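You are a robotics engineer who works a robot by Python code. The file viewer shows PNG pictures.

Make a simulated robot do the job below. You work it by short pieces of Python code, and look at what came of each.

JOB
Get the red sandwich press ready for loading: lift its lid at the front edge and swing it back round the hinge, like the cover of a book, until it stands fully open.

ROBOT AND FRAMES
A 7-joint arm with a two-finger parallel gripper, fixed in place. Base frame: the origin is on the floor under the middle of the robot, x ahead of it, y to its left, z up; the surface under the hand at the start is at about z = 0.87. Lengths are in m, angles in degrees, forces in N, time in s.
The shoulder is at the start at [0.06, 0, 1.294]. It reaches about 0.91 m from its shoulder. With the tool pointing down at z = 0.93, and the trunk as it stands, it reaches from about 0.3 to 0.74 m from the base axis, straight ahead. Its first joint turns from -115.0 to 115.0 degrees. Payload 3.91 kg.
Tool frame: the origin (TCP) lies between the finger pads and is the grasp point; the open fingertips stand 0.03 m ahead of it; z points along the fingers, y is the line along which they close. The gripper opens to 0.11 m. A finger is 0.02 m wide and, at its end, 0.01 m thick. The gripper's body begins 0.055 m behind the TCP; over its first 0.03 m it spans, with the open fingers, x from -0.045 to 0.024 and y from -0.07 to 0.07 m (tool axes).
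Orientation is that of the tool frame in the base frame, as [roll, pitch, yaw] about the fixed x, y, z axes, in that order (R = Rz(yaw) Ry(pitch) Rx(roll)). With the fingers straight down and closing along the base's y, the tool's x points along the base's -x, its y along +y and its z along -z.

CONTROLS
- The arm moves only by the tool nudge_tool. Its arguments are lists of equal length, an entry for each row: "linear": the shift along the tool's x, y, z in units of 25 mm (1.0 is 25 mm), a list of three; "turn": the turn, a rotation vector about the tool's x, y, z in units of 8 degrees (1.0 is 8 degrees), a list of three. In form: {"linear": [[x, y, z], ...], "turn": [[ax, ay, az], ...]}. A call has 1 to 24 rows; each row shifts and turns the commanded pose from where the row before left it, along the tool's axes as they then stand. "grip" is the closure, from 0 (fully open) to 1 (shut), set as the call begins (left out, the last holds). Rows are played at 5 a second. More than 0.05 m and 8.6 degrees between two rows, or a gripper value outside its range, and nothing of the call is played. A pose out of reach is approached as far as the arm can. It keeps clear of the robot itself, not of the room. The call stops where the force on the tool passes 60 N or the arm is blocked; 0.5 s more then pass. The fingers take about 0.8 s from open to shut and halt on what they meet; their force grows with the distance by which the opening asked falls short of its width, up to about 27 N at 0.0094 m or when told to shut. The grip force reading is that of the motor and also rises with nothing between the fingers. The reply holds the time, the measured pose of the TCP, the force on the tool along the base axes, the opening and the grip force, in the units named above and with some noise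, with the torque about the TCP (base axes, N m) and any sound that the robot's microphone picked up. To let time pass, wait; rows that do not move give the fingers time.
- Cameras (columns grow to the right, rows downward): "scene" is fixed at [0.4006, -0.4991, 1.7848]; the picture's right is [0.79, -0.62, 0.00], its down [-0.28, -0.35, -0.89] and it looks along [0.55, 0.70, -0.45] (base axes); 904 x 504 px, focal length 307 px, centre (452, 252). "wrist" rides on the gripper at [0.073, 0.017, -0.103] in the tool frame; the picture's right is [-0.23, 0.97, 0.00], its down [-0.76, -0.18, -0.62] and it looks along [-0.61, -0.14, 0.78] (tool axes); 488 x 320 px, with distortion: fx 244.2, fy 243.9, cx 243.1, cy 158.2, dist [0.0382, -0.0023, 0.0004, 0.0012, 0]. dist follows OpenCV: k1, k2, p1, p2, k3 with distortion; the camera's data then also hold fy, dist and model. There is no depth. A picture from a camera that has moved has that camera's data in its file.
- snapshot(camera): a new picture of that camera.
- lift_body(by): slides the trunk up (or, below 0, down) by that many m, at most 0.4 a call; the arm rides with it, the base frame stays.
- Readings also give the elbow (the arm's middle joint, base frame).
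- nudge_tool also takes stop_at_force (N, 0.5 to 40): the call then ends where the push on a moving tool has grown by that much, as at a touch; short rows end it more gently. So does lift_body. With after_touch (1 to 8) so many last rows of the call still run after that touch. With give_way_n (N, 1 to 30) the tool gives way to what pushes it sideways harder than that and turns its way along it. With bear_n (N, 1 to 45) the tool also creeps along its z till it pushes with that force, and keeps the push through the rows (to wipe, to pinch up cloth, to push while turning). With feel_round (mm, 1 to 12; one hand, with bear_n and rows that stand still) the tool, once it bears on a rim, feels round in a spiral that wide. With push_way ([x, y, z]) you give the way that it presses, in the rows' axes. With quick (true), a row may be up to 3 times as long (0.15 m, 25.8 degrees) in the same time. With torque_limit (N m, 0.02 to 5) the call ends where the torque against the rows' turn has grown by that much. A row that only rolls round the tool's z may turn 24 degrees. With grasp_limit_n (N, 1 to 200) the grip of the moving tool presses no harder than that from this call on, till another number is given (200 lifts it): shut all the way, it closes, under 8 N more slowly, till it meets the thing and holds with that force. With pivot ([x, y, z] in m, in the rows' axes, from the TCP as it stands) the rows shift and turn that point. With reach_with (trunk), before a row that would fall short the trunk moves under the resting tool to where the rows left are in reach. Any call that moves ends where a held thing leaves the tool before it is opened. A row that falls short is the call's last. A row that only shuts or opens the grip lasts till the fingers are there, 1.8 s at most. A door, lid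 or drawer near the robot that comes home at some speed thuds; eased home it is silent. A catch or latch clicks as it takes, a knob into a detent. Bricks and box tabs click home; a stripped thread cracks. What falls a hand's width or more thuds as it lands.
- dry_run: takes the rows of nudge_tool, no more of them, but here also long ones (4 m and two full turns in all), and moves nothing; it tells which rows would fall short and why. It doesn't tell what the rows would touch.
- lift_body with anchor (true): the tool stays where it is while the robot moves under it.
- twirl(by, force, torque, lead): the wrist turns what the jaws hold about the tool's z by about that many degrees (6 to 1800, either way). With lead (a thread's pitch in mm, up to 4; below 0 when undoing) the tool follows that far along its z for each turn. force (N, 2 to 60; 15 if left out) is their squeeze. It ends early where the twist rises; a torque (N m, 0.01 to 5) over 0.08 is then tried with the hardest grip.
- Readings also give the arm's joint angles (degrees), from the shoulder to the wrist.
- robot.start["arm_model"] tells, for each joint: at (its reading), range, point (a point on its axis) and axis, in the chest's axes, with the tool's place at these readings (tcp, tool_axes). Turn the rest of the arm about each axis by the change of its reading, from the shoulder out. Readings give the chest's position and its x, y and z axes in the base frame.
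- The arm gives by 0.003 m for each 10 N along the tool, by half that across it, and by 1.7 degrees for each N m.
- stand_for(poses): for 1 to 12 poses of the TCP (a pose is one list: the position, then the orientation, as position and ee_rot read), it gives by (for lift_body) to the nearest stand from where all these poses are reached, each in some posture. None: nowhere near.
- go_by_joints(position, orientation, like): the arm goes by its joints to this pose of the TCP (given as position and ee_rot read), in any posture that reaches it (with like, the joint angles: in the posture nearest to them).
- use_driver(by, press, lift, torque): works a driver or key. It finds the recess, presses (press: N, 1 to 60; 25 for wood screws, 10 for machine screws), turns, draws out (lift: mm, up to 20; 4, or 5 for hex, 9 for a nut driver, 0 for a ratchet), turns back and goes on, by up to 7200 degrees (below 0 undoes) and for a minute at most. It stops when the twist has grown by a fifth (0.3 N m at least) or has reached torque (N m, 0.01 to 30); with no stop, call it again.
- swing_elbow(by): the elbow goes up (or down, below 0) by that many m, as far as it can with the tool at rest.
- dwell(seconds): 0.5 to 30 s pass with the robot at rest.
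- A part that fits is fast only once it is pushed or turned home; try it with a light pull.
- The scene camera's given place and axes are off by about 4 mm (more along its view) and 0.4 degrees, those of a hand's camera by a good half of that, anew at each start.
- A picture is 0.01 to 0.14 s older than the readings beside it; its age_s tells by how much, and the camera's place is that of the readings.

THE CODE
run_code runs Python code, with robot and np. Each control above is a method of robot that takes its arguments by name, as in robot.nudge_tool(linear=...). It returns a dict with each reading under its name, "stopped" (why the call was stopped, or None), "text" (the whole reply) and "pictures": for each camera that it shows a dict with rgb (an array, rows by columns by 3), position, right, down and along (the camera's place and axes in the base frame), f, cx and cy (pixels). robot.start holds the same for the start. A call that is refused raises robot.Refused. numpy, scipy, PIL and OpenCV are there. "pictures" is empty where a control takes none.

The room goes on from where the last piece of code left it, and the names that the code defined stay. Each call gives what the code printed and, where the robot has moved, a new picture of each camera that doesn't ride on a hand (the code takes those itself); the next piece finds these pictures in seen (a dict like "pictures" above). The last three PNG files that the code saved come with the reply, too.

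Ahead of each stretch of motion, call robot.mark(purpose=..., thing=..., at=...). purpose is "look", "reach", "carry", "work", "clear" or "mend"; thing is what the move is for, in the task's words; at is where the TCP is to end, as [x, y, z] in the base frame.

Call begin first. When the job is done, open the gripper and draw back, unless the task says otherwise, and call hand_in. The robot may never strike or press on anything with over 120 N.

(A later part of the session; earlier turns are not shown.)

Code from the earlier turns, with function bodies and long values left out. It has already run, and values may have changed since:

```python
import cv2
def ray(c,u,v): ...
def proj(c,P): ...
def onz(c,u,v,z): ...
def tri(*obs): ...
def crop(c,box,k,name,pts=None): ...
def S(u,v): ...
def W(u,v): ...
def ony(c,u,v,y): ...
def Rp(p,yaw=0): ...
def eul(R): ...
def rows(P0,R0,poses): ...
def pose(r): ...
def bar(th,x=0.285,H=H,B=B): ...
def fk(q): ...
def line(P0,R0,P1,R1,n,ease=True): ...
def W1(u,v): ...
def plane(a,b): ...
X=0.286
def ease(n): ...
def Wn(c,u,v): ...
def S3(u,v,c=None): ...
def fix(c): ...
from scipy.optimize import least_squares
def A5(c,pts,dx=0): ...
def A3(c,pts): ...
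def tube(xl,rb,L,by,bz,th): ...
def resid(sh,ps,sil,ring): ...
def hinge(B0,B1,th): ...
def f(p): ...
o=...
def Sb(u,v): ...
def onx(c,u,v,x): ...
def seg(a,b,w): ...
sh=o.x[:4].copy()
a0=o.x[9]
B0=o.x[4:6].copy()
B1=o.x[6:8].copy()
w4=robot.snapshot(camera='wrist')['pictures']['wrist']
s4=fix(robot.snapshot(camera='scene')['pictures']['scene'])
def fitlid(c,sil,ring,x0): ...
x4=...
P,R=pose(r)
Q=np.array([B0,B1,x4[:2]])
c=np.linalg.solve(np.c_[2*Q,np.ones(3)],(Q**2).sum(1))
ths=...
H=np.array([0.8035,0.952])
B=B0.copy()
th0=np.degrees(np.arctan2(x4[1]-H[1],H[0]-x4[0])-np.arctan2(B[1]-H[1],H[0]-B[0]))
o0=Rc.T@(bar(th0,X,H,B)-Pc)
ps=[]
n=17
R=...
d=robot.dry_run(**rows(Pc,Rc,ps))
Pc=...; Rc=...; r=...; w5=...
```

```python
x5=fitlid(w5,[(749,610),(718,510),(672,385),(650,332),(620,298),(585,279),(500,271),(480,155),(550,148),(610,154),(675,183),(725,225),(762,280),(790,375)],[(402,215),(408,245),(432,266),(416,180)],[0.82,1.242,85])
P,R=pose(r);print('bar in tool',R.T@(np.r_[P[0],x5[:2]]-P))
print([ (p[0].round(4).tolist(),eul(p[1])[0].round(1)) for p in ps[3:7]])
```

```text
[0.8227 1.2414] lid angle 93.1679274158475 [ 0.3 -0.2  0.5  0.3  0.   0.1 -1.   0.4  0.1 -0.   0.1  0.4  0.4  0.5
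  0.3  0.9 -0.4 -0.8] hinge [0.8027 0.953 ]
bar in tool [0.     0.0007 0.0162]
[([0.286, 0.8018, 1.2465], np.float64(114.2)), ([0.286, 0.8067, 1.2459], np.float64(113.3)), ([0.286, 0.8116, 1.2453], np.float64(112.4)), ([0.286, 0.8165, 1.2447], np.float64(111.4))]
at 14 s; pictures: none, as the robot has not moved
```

```python
Pc=np.array([0.286,0.8082,1.2457]);Rc=Rp(23)
H=np.array([0.803,0.9525])
th0=np.degrees(np.arctan2(x5[1]-H[1],H[0]-x5[0])-np.arctan2(B[1]-H[1],H[0]-B[0]))
o0=Rc.T@(bar(th0,X,H,B)-Pc);print(th0,o0)
ps=[];n=12
for t in np.arange(1,n+1)/n:
    R=Rp(23-9*t);ps.append((bar(th0+(104.8-th0)*t,X,H,B)-R@o0,R))
print(ps[-1][0]);d=robot.dry_run(**rows(Pc,Rc,ps));print(d['text'])
if 'would fall short' not in d['text']:
    robot.mark(purpose='work',thing='lid of the red sandwich press',at=ps[-1][0].tolist())
    r=robot.nudge_tool(**rows(Pc,Rc,ps),stop_at_force=8);print(r['text'])
    Pc,Rc=ps[-1] if r['stopped'] is None else pose(r)
    w6=robot.snapshot(camera='wrist')['pictures']['wrist']
    crop(w6,(0,0,488,320),3,'w6.png')
    s6=fix(robot.snapshot(camera='scene')['pictures']['scene'])
    crop(s6,(150,220,330,410),6,'s6.png')
```

```text
93.01545482080348 [0.     0.0015 0.015 ]
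[0.286  0.8662 1.2333]
every row is in reach
time_s: 16.1
position: [0.2841, 0.8293, 1.245]
ee_rot: [108.7, -0.3, 179.7]
contact_force: [-0.1, 1.4, 0.4]
ft_torque: [-0.09, 0.04, -0.09]
gripper_width: 0.0219
grip_force: 10.7
joint angles: [-56.2, 73.5, 44.9, 46.3, 1.7, 1.9, 43.1]
elbow: [0.2503, 0.3286, 1.3763]
joints allow a turn about the tool's z of: [290.0, -290.0]
trunk travel left (down, up): [-0.879, 0.111]
chest position: [-0.0004, 0.0002, 1.294]
chest axes: [[1.0, 0.0, 0.0], [0.0, 1.0, -0.0004], [0.0, 0.0004, 1.0]]
stopped in row 7: the force on the tool changed by as much as was asked; the commanded pose now lies on the row's line, as far along as the tool got
at 16 s; pictures: scene, w6.png, s6.png
```

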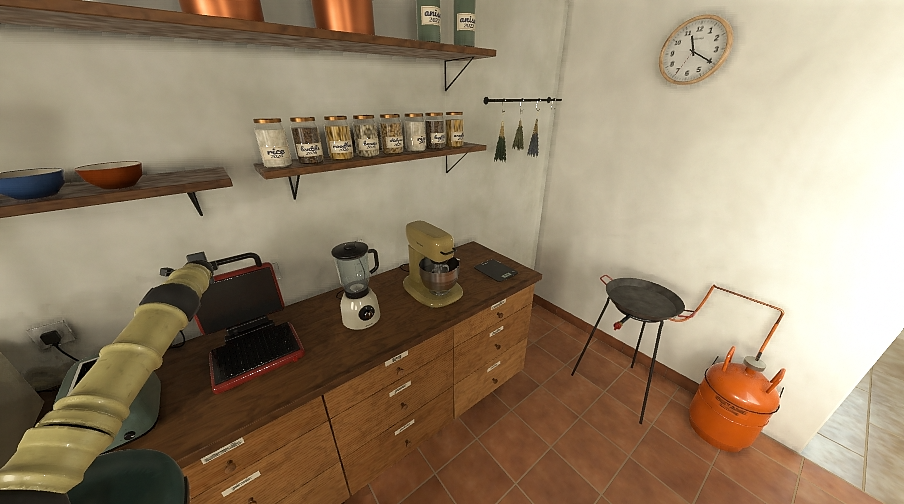

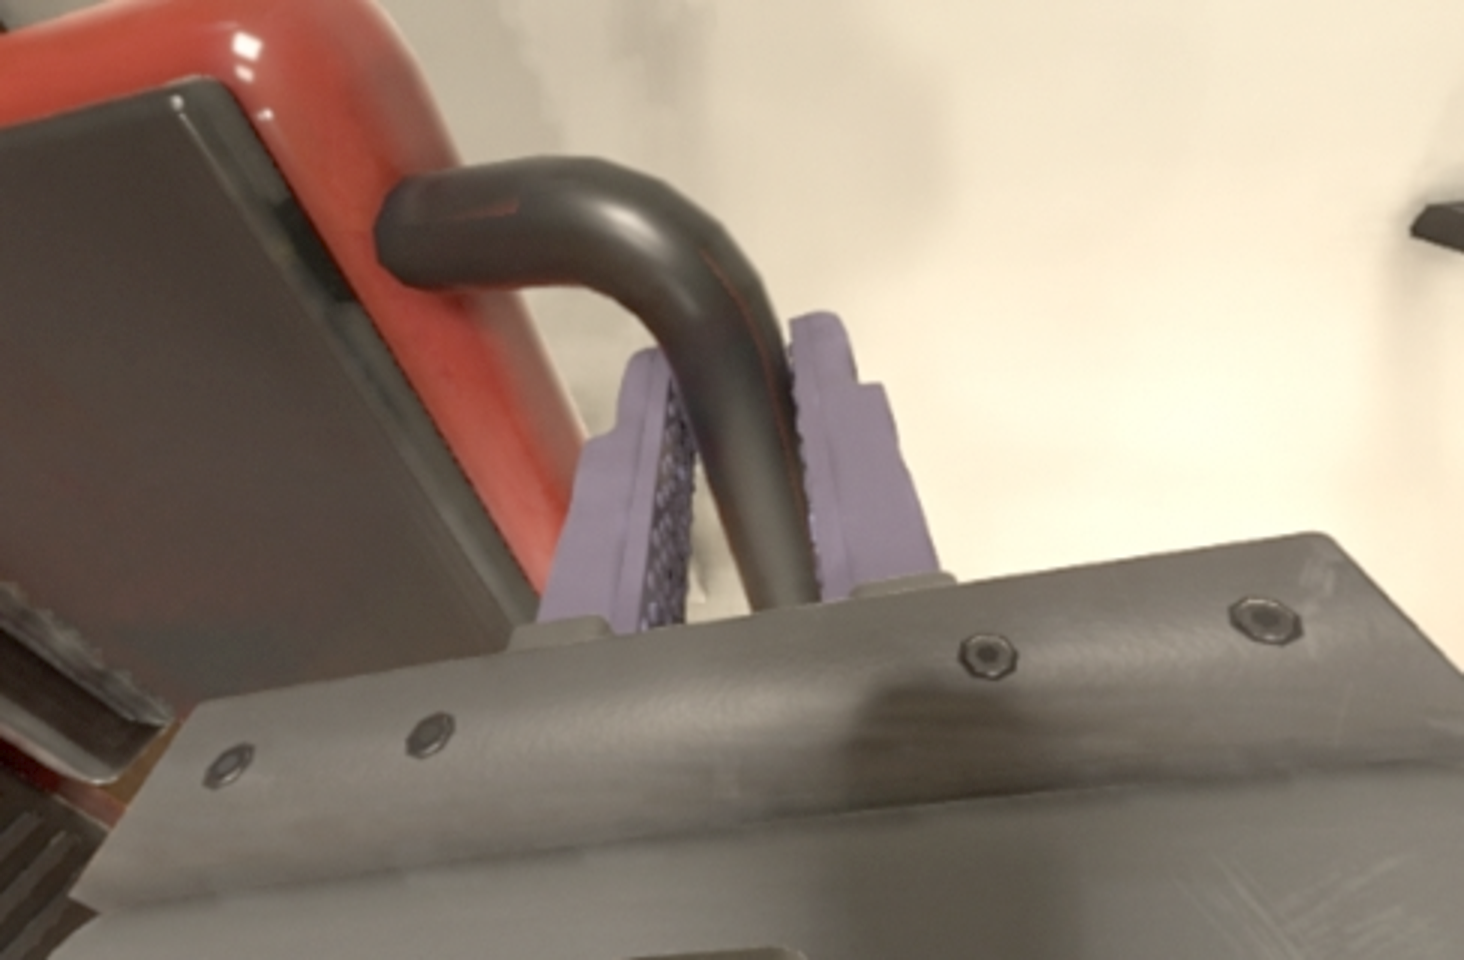

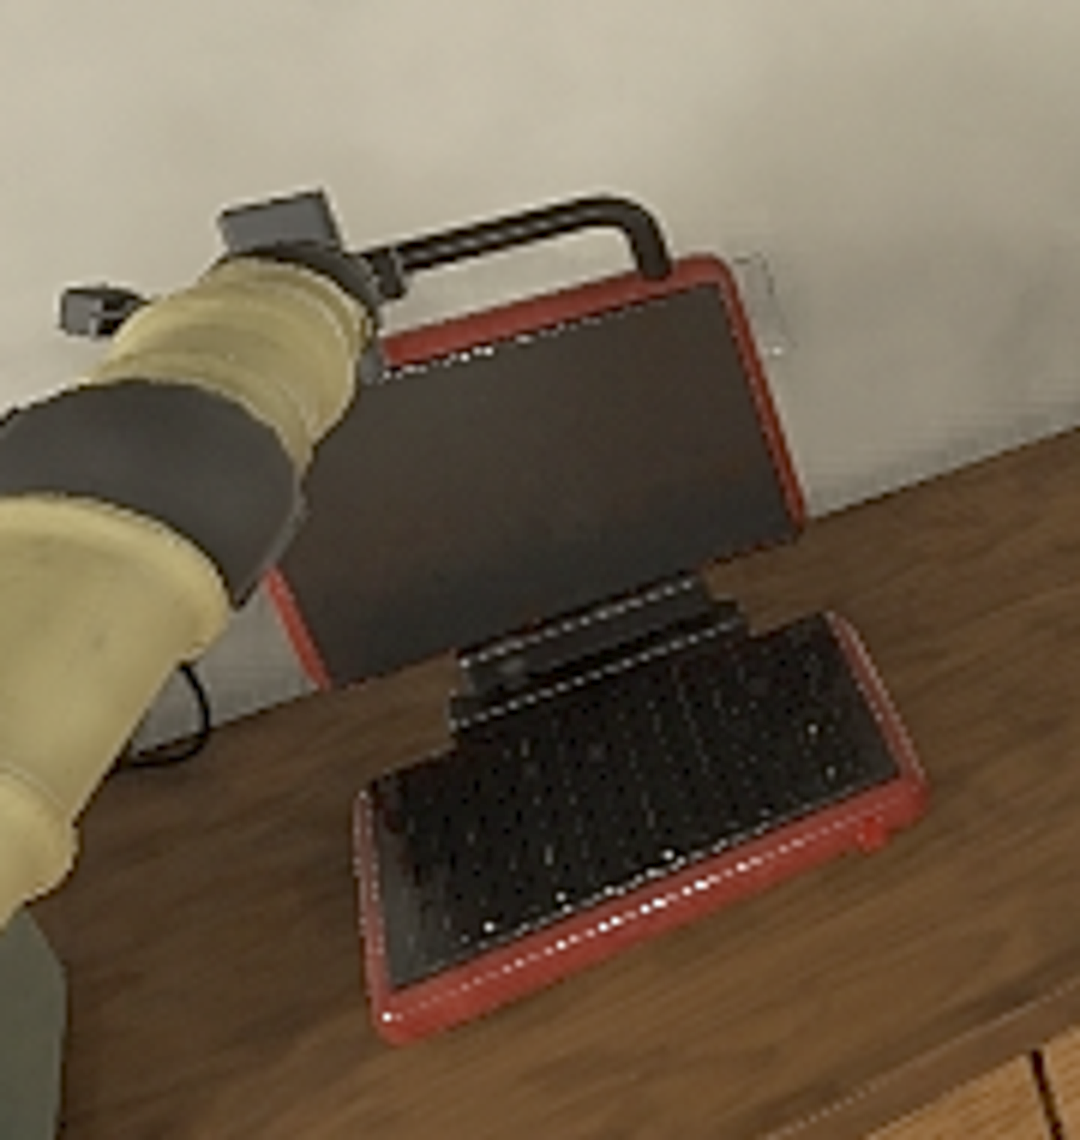

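```python
x6=fitlid(w6,[(749,610),(718,510),(672,385),(648,328),(617,300),(580,285),(500,289),(460,164),(535,154),(600,157),(668,182),(722,222),(760,280),(790,375)],[(375,232),(382,264),(410,288),(389,193)],[0.845,1.24,91])
P,R=pose(r);print('bar in tool',R.T@(np.r_[P[0],x6[:2]]-P))
print([ (p[0].round(4).tolist(),eul(p[1])[0].round(1)) for p in ps[3:7]])
for x in (B0,B1,x4,x5,x6): print(np.linalg.norm(x[:2]-H))
```

```text
[0.8496 1.2391] lid angle 102.63663699545496 [ 0.4 -0.1  0.8  0.7  0.5  0.3 -0.4  1.6  0.9  0.6  0.7  1.   0.7  1.5
  0.6  1.1 -0.9 -0.3] hinge [0.7946 0.9635]
bar in tool [0.0001 0.001  0.0211]
[([0.286, 0.8277, 1.2429], np.float64(110.0)), ([0.286, 0.8326, 1.242], np.float64(109.3)), ([0.286, 0.8374, 1.241], np.float64(108.5)), ([0.286, 0.8423, 1.2399], np.float64(107.8))]
0.2894019503612776
0.29057508552815325
0.28962990917532605
0.2896154172129111
0.29039091651242677
at 16 s; pictures: none, as the robot has not moved
```

```python
Pc=np.array([0.2855,0.8295,1.2445]);Rc=Rp(18.8)
b=Pc+0.017*Rc[:,2]
th0=np.degrees(np.arctan2(b[2]-H[1],H[0]-b[1])-np.arctan2(B[1]-H[1],H[0]-B[0]))
o0=Rc.T@(bar(th0,Pc[0],H,B)-Pc);print(th0,o0)
ps=[];n=12
for t in np.arange(1,n+1)/n:
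    R=Rp(18.8-3.8*t);ps.append((bar(th0+(105.2-th0)*t,Pc[0],H,B)-R@o0,R))
print(ps[-1][0]);d=robot.dry_run(**rows(Pc,Rc,ps));print(d['text'])
if 'would fall short' not in d['text']:
    robot.mark(purpose='work',thing='lid of the red sandwich press',at=ps[-1][0].tolist())
    r=robot.nudge_tool(**rows(Pc,Rc,ps+[ps[-1]]*2),stop_at_force=8);print(r['text'])
    Pc,Rc=ps[-1] if r['stopped'] is None else pose(r)
    w7=robot.snapshot(camera='wrist')['pictures']['wrist']
    crop(w7,(0,0,488,320),3,'w7.png')
    s7=fix(robot.snapshot(camera='scene')['pictures']['scene'])
    crop(s7,(150,220,330,410),6,'s7.png')
```

```text
97.58019178365149 [ 0.     -0.0003  0.017 ]
[0.2855 0.8667 1.2353]
every row is in reach
time_s: 19.2
position: [0.2858, 0.8654, 1.238]
ee_rot: [104.3, -0.4, 179.8]
contact_force: [0.9, 0.7, -0.6]
ft_torque: [-0.1, 0.06, -0.07]
gripper_width: 0.0219
grip_force: 11.2
joint angles: [-64.0, 84.7, 52.8, 20.7, -1.2, 11.6, 36.7]
elbow: [0.2051, 0.3611, 1.307]
joints allow a turn about the tool's z of: [160.0, -240.0]
trunk travel left (down, up): [-0.879, 0.111]
chest position: [-0.0006, 0.0005, 1.2938]
chest axes: [[1.0, 0.0002, 0.0002], [-0.0002, 1.0, -0.0007], [-0.0002, 0.0007, 1.0]]
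stopped in row 13: the force on the tool changed by as much as was asked; the commanded pose now lies on the row's line, as far along as the tool got
at 19 s; pictures: scene, w7.png, s7.png
```

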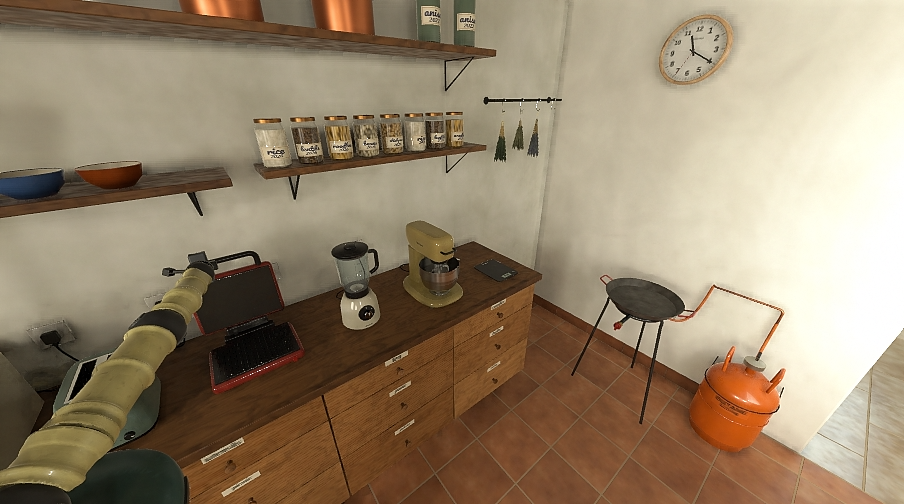

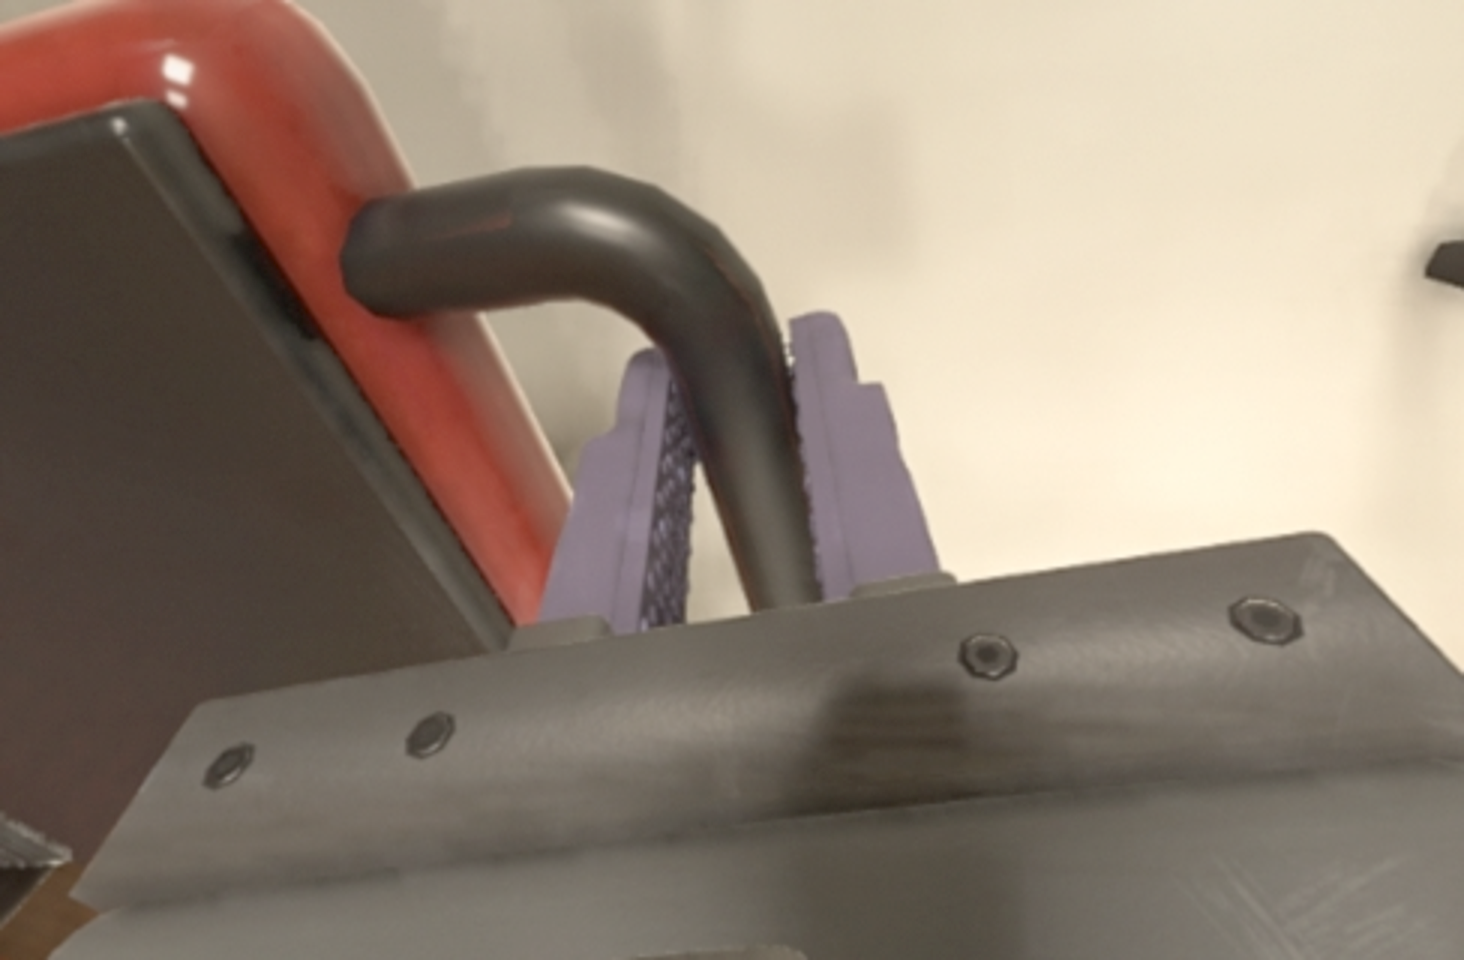

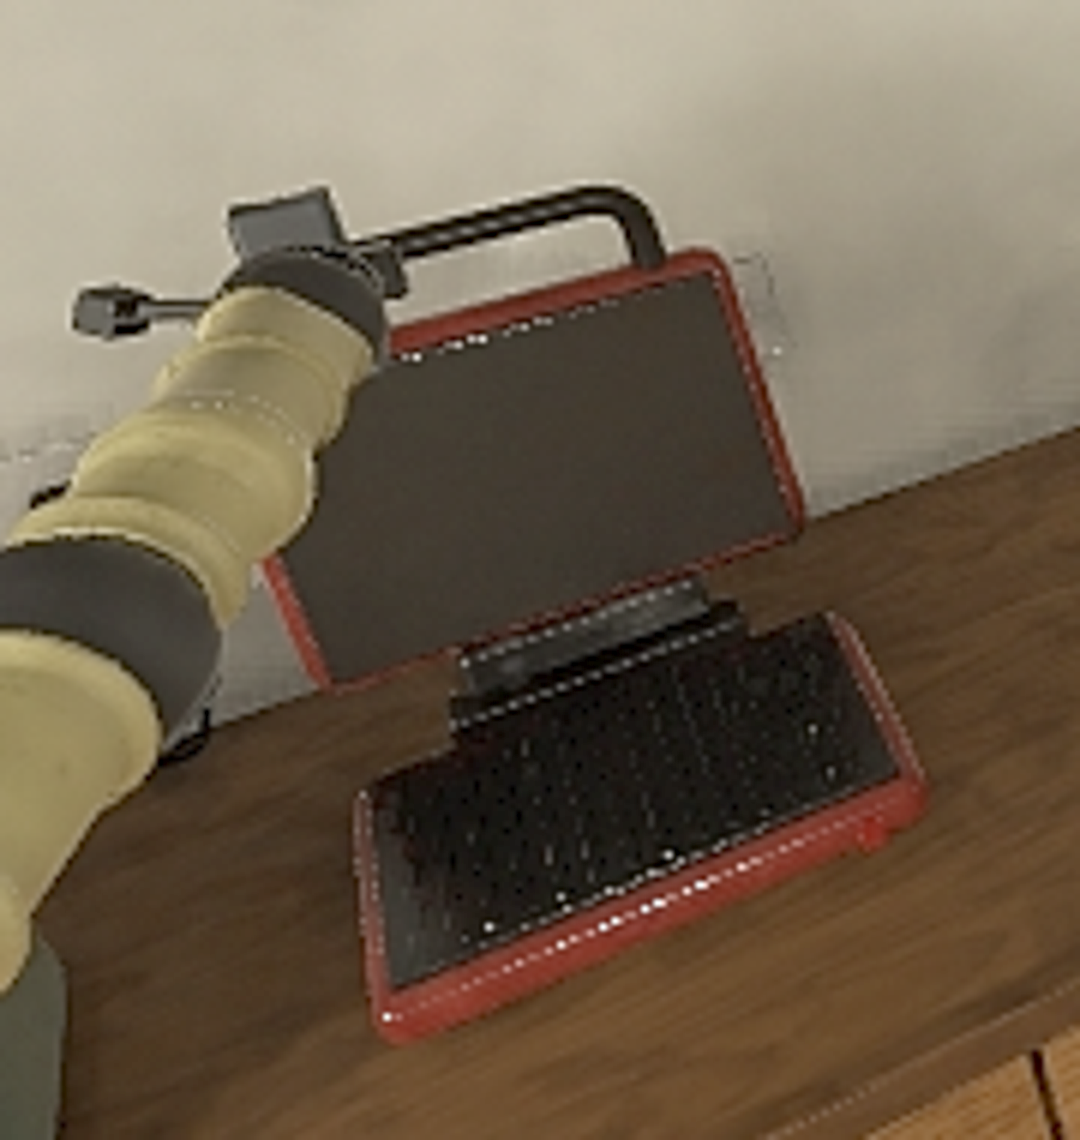

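```python
robot.mark(purpose='clear',thing='lid of the red sandwich press',at=Pc.tolist())
r=robot.nudge_tool(linear=[[0,0,0]]*4,turn=[[0,0,0]]*4,grip=0.65);print(r['text'])
w8=robot.snapshot(camera='wrist')['pictures']['wrist']
crop(w8,(0,0,488,320),3,'w8.png')
s8=fix(robot.snapshot(camera='scene')['pictures']['scene'])
crop(s8,(150,220,330,410),6,'s8.png')
```

```text
time_s: 20.8
position: [0.286, 0.8652, 1.2383]
ee_rot: [104.3, -0.4, 179.8]
contact_force: [-0.4, -0.1, -0.2]
mean force: [-0.08, 0.01, -0.33]
ft_torque: [-0.02, -0.01, 0.01]
gripper_width: 0.0391
grip_force: 0.1
joint angles: [-64.3, 84.8, 52.6, 20.2, -1.2, 11.9, 36.9]
elbow: [0.201, 0.3622, 1.3049]
joints allow a turn about the tool's z of: [160.0, -240.0]
trunk travel left (down, up): [-0.878, 0.112]
chest position: [-0.0003, 0.0, 1.2938]
chest axes: [[1.0, 0.0001, -0.0001], [-0.0001, 1.0, -0.0002], [0.0001, 0.0002, 1.0]]
at 21 s; pictures: scene, w8.png, s8.png
```

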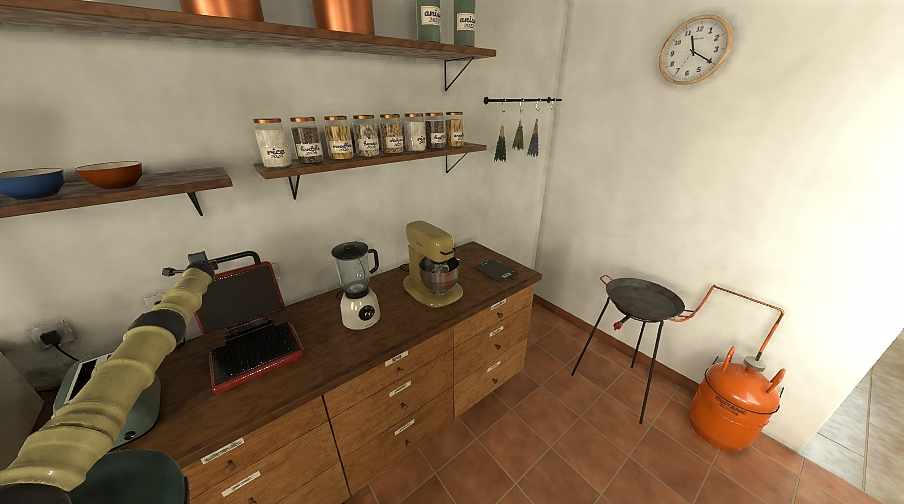

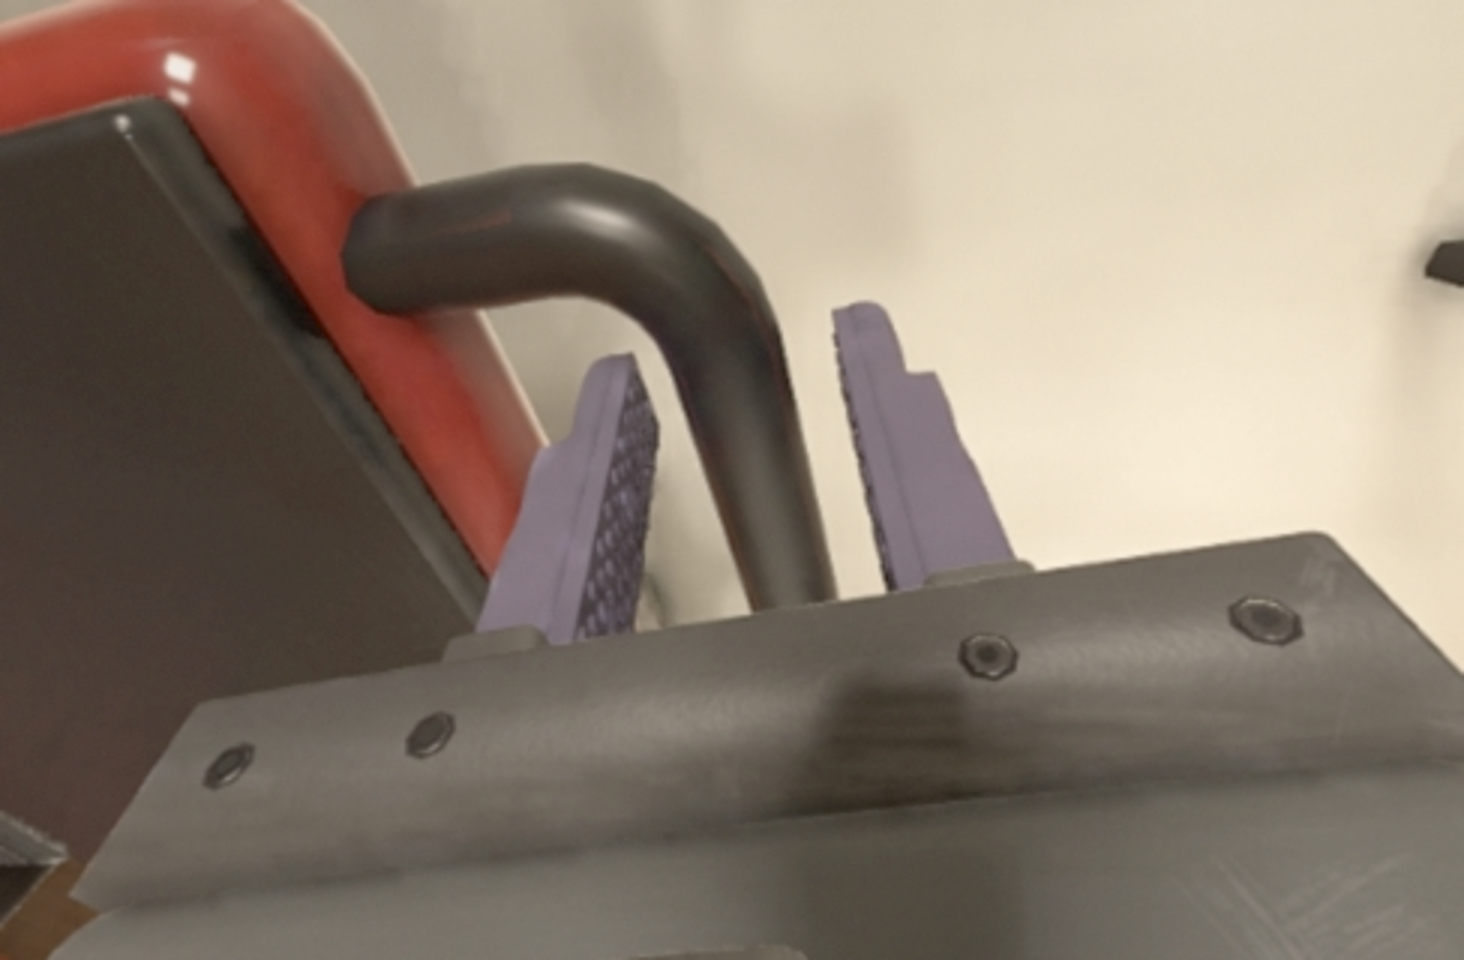

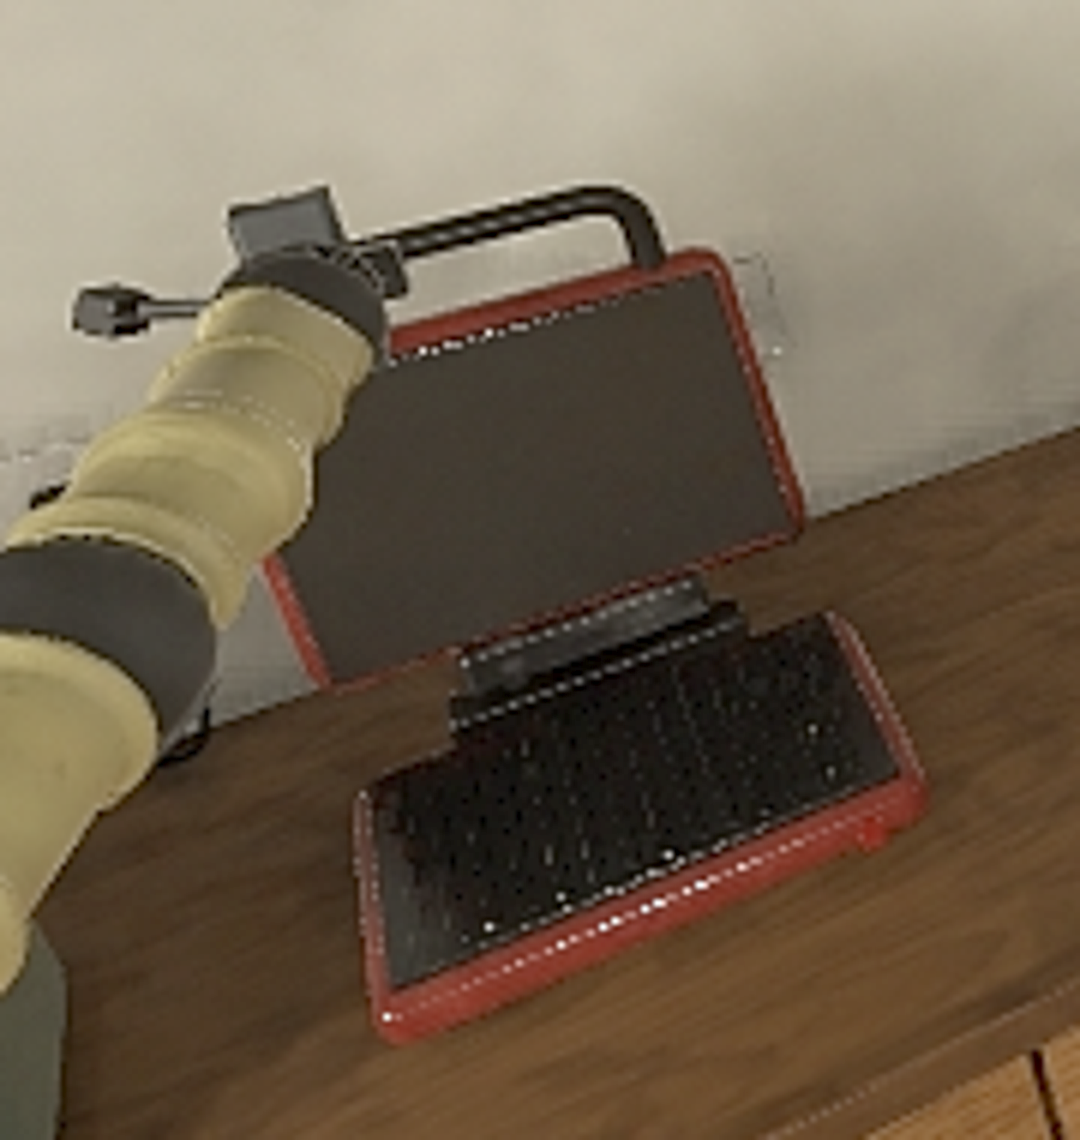

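```python
sil=[(750,610),(720,510),(672,380),(648,330),(615,306),(578,295),(500,307),(440,180),(515,165),(585,163),(660,185),(718,222),(758,275),(790,375),(836,595)]
ring=[(342,256),(349,291),(378,313),(356,215)]
x8=fitlid(w8,sil,ring,[0.883,1.233,99])
def g(p):
    th=np.degrees(np.arctan2(p[1]-H[1],H[0]-p[0])-np.arctan2(B[1]-H[1],H[0]-B[0]))
    return 1000*np.array(resid(sh,[p[0],p[1],th+a0],A3(w8,sil),A3(w8,ring))),th
o=least_squares(lambda p:g(p)[0],[0.883,1.233],x_scale=[.001,.001],diff_step=1e-4);th8=g(o.x)[1];print(o.x,th8,o.fun.round(1))
P,R=pose(r);b8=o.x.copy();print('bar in tool',R.T@(np.r_[P[0],b8]-P))
t=np.radians(th8+a0);leg=np.array([sh[0],b8[0]+0.032*np.cos(t),b8[1]-0.032*np.sin(t)]);print(leg,R.T@(leg-P))
w8b=robot.snapshot(camera='wrist')['pictures']['wrist']
G=lambda c:cv2.cvtColor(c['rgb'],cv2.COLOR_RGB2GRAY)[0:110,20:270].astype(np.float32)
print(cv2.phaseCorrelate(G(w7),G(w8)),cv2.phaseCorrelate(G(w8),G(w8b)))
```

```text
[0.8822 1.2364] lid angle 109.96433566825402 [ 0.2 -0.5  0.4  0.3  0.1 -0.2 -0.5  1.1  0.6  0.3  0.1  0.5  0.3  0.7
  0.2  0.6  2.  -1.2 -0.8] hinge [0.7958 0.9675]
[0.8785 1.2377] 103.9534482634579 [-0.3 -1.  -0.1 -0.8 -0.9 -1.  -0.6  1.1  0.9  0.7  0.8  1.1  0.6  0.5
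  0.   1.5  2.7  0.1 -0.5]
bar in tool [0.     0.0027 0.013 ]
[0.2491 0.8742 1.206 ] [ 0.0367 -0.0294  0.0167]
((0.4276879836693013, -0.6596424865577362), 0.8929914560953776) ((-0.005347149070161095, 0.012616808138730562), 1.00186505279541)
at 21 s; pictures: none, as the robot has not moved
```

```python
Pc,Rc=pose(r)
ps=[(Pc+Rc@np.array(v),Rc) for v in [(0,0,-0.012),(0.003,0,-0.028),(0.014,-0.003,-0.035),(0.028,-0.006,-0.035),(0.0367,-0.007,-0.032)]]
tdir=np.array([0,np.cos(np.radians(18)),-np.sin(np.radians(18))])
ps2=[(ps[-1][0]+tdir*0.003*i,Rc) for i in range(1,19)]
print(robot.dry_run(**rows(Pc,Rc,ps+ps2))['text'])
robot.mark(purpose='reach',thing='handle of the lid',at=ps[-1][0].tolist())
r=robot.nudge_tool(**rows(Pc,Rc,ps));print(r['text']);Pc,Rc=ps[-1]
w9=robot.snapshot(camera='wrist')['pictures']['wrist']
P,R=pose(r);print(R.T@(leg-P))
crop(w9,(0,0,488,320),3,'w9.png',[leg]+[P+R@np.array([0,-0.0245,z]) for z in (0.03,0.035,0.04)])
```

```text
would fall short: row 22 (row 22: the arm is stretched; short by 0.003 m and 0.0 degrees; no clear posture reaches the last pose from here; with reach_with the robot looks for a place from which the rows are in reach)
time_s: 22.3
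position: [0.2487, 0.8313, 1.2395]
ee_rot: [104.3, -0.4, 179.8]
contact_force: [0.2, -0.9, 0.4]
ft_torque: [0.0, -0.03, 0.02]
gripper_width: 0.0391
grip_force: 0.2
joint angles: [-55.3, 74.9, 51.1, 53.2, 1.4, -8.1, 38.1]
elbow: [0.2538, 0.3312, 1.3707]
joints allow a turn about the tool's z of: [240.0, -360.0]
trunk travel left (down, up): [-0.878, 0.112]
chest position: [-0.0001, 0.0, 1.2938]
chest axes: [[1.0, 0.0001, -0.0002], [-0.0001, 1.0, -0.0002], [0.0002, 0.0002, 1.0]]
[-0.0005 -0.0219  0.0499]
at 22 s; pictures: scene, w9.png
```

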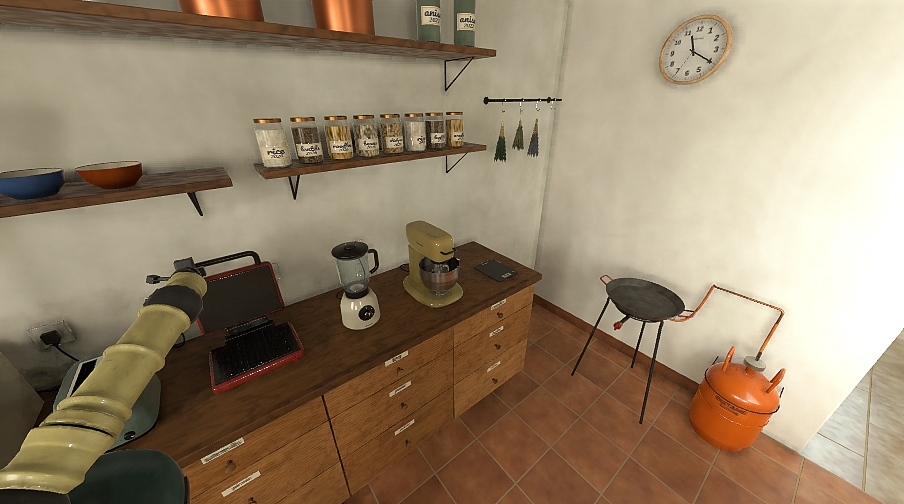

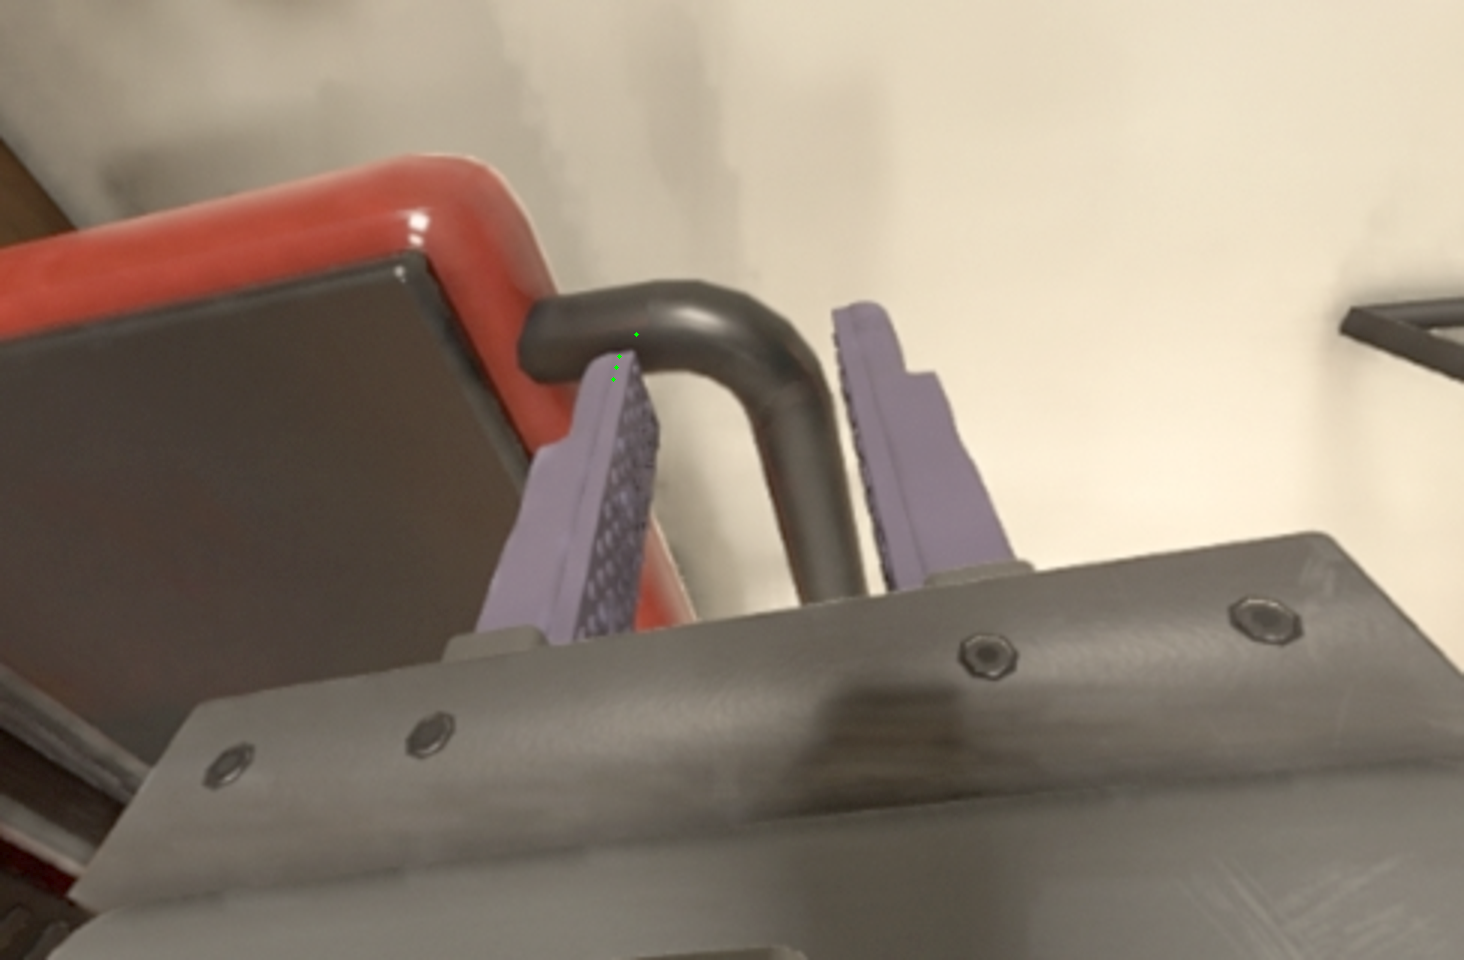

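```python
ps=ps2[:15]
robot.mark(purpose='work',thing='lid of the red sandwich press',at=ps[-1][0].tolist())
r=robot.nudge_tool(**rows(Pc,Rc,ps),stop_at_force=4);print(r['text'])
Pc,Rc=ps[-1] if r['stopped'] is None else pose(r)
w10=robot.snapshot(camera='wrist')['pictures']['wrist']
P,R=pose(r);print(R.T@(leg-P))
crop(w10,(0,0,488,320),3,'w10.png',[leg])
s10=fix(robot.snapshot(camera='scene')['pictures']['scene'])
crop(s10,(150,220,330,410),6,'s10.png')
```

```text
time_s: 26.2
position: [0.2475, 0.8736, 1.2257]
ee_rot: [104.5, -0.3, 180.0]
contact_force: [0.6, -1.7, 0.9]
ft_torque: [-0.03, -0.02, 0.01]
gripper_width: 0.0388
grip_force: 0.4
joint angles: [-67.2, 84.8, 48.2, 22.0, 2.0, 7.9, 38.2]
elbow: [0.187, 0.373, 1.3018]
joints allow a turn about the tool's z of: [170.0, -250.0]
trunk travel left (down, up): [-0.878, 0.112]
chest position: [-0.0001, -0.0002, 1.2938]
chest axes: [[1.0, 0.0, -0.0002], [0.0, 1.0, 0.0], [0.0002, 0.0, 1.0]]
stopped in row 15: the force on the tool changed by as much as was asked; the commanded pose now lies on the row's line, as far along as the tool got
[-0.0017 -0.0189  0.0055]
at 26 s; pictures: scene, w10.png, s10.png
```

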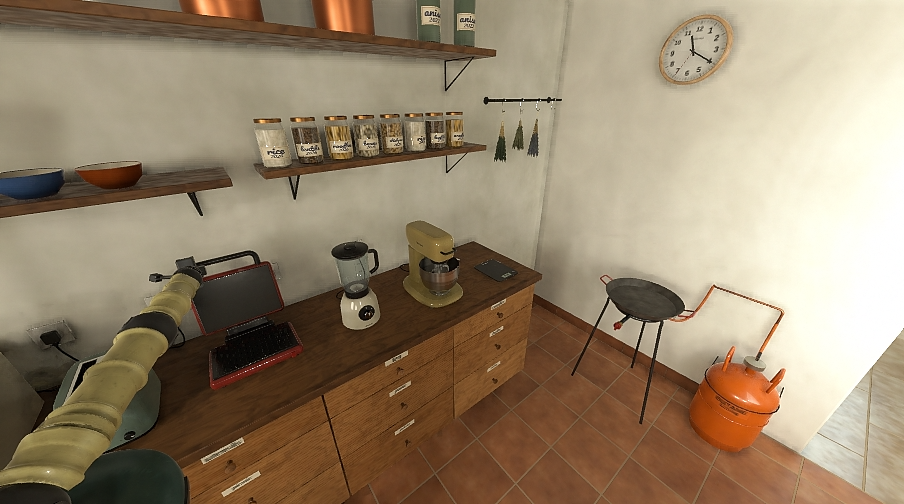

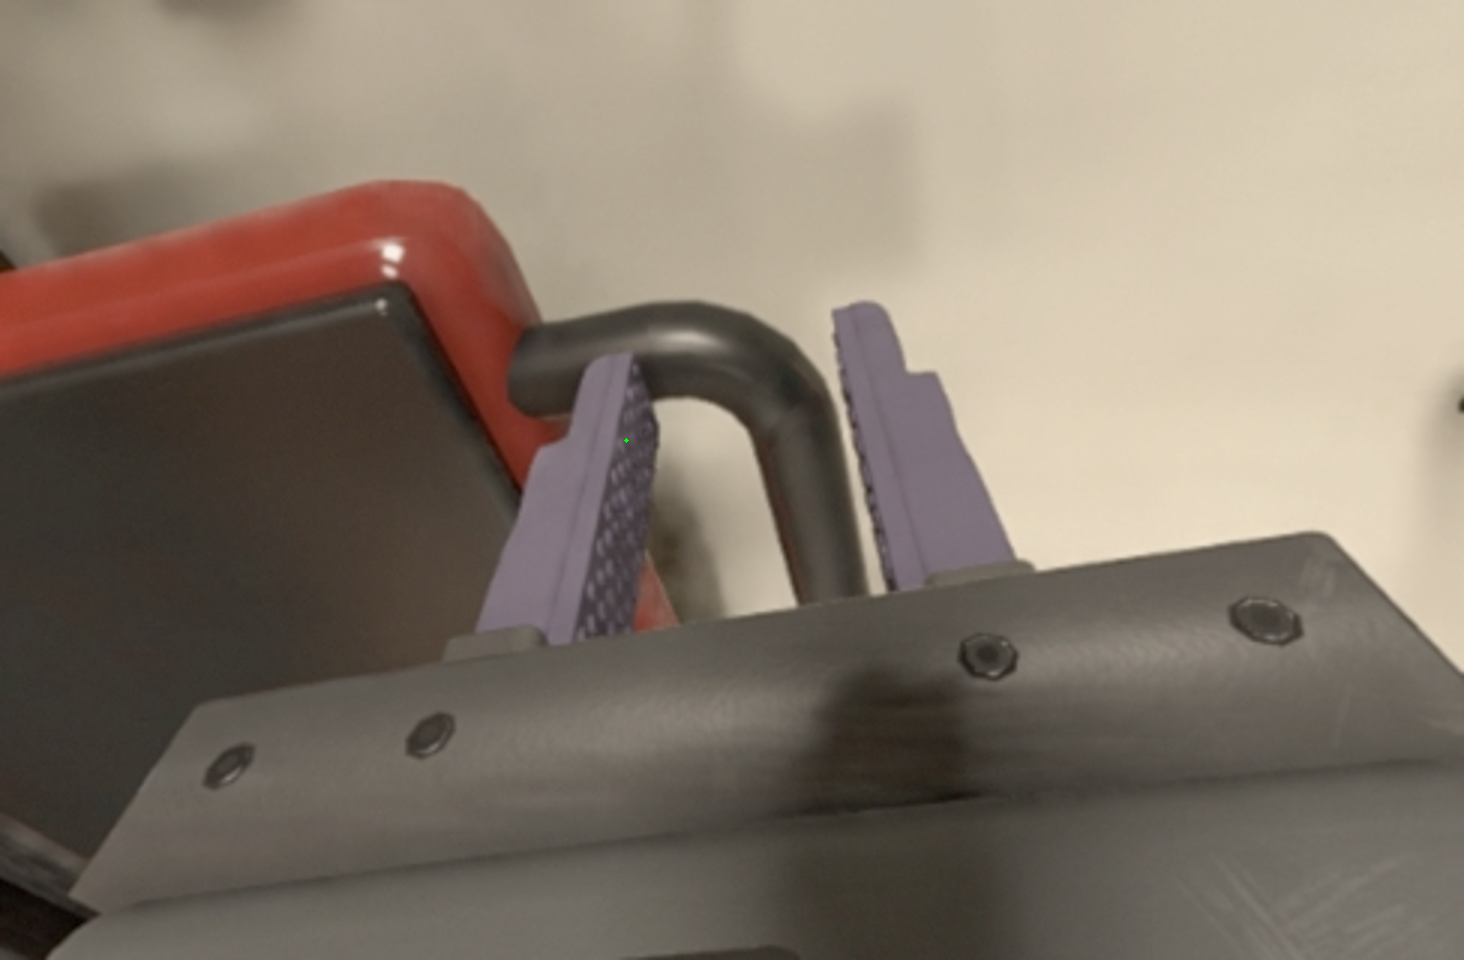

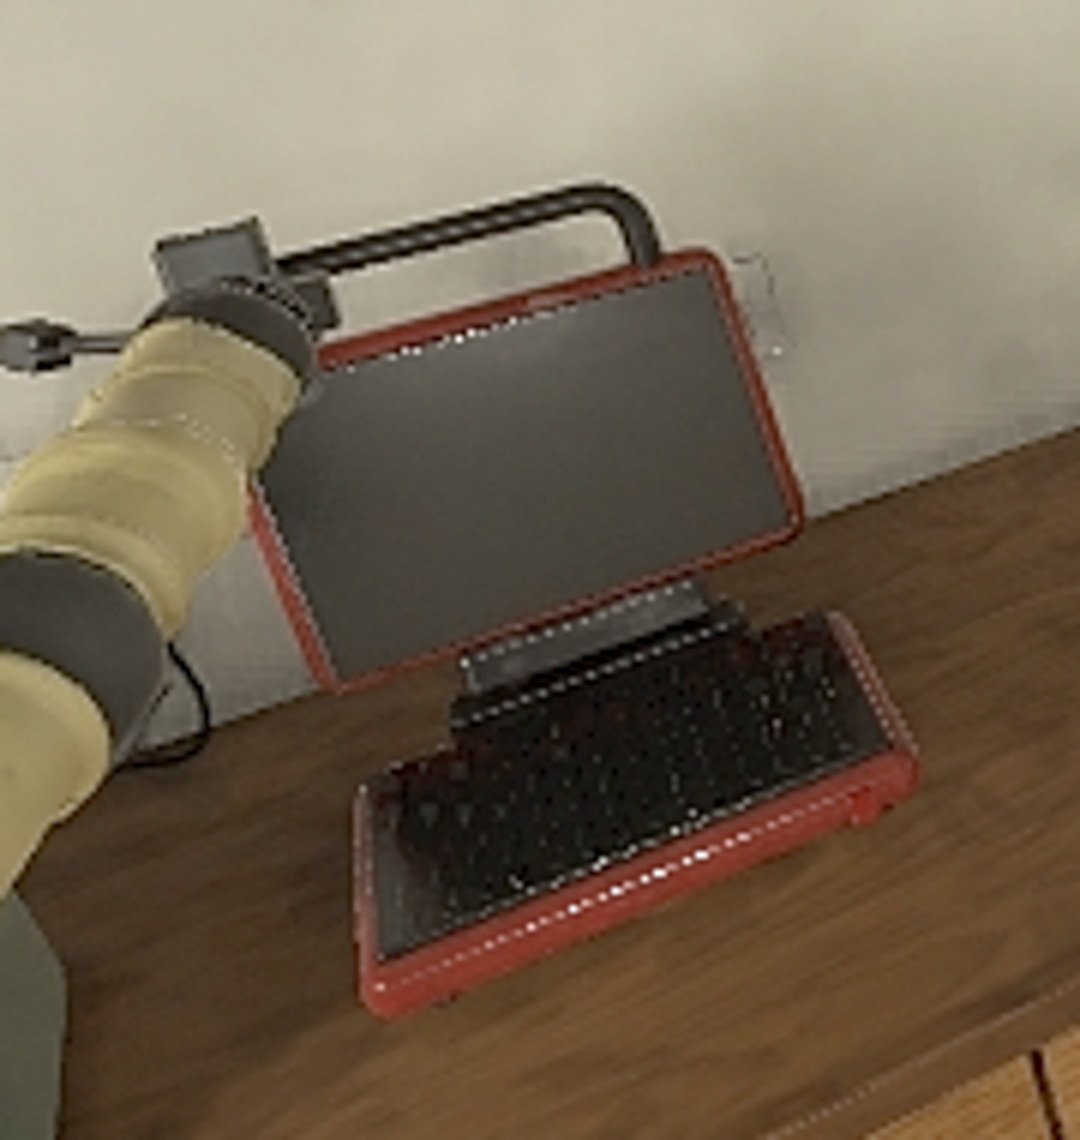

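```python
ds=np.cumsum([0.002]+[0.003]*8+[0.002]*6+[0.003,0.004,0.005])
ps=[(Pc-tdir*d,Rc) for d in ds]
robot.mark(purpose='mend',thing='red sandwich press',at=ps[-1][0].tolist())
r=robot.nudge_tool(**rows(Pc,Rc,ps));print(r['text']);Pc,Rc=ps[-1]
w11=robot.snapshot(camera='wrist')['pictures']['wrist']
P,R=pose(r);print(R.T@(leg-P))
crop(w11,(0,0,488,320),3,'w11.png',[leg])
s11=fix(robot.snapshot(camera='scene')['pictures']['scene'])
crop(s11,(150,220,330,410),6,'s11.png')
```

```text
time_s: 30.1
position: [0.2481, 0.8267, 1.2412]
ee_rot: [104.3, -0.2, 179.6]
contact_force: [0.2, 0.6, -0.7]
ft_torque: [-0.02, -0.03, 0.03]
gripper_width: 0.0392
grip_force: 0.1
joint angles: [-54.2, 74.1, 51.7, 55.8, 1.8, -9.4, 37.5]
elbow: [0.2583, 0.324, 1.3749]
joints allow a turn about the tool's z of: [230.0, -360.0]
trunk travel left (down, up): [-0.878, 0.112]
chest position: [-0.0002, -0.0001, 1.2938]
chest axes: [[1.0, -0.0002, -0.0002], [0.0002, 1.0, -0.0001], [0.0002, 0.0001, 1.0]]
[-0.0008 -0.0224  0.0548]
at 30 s; pictures: scene, w11.png, s11.png
```

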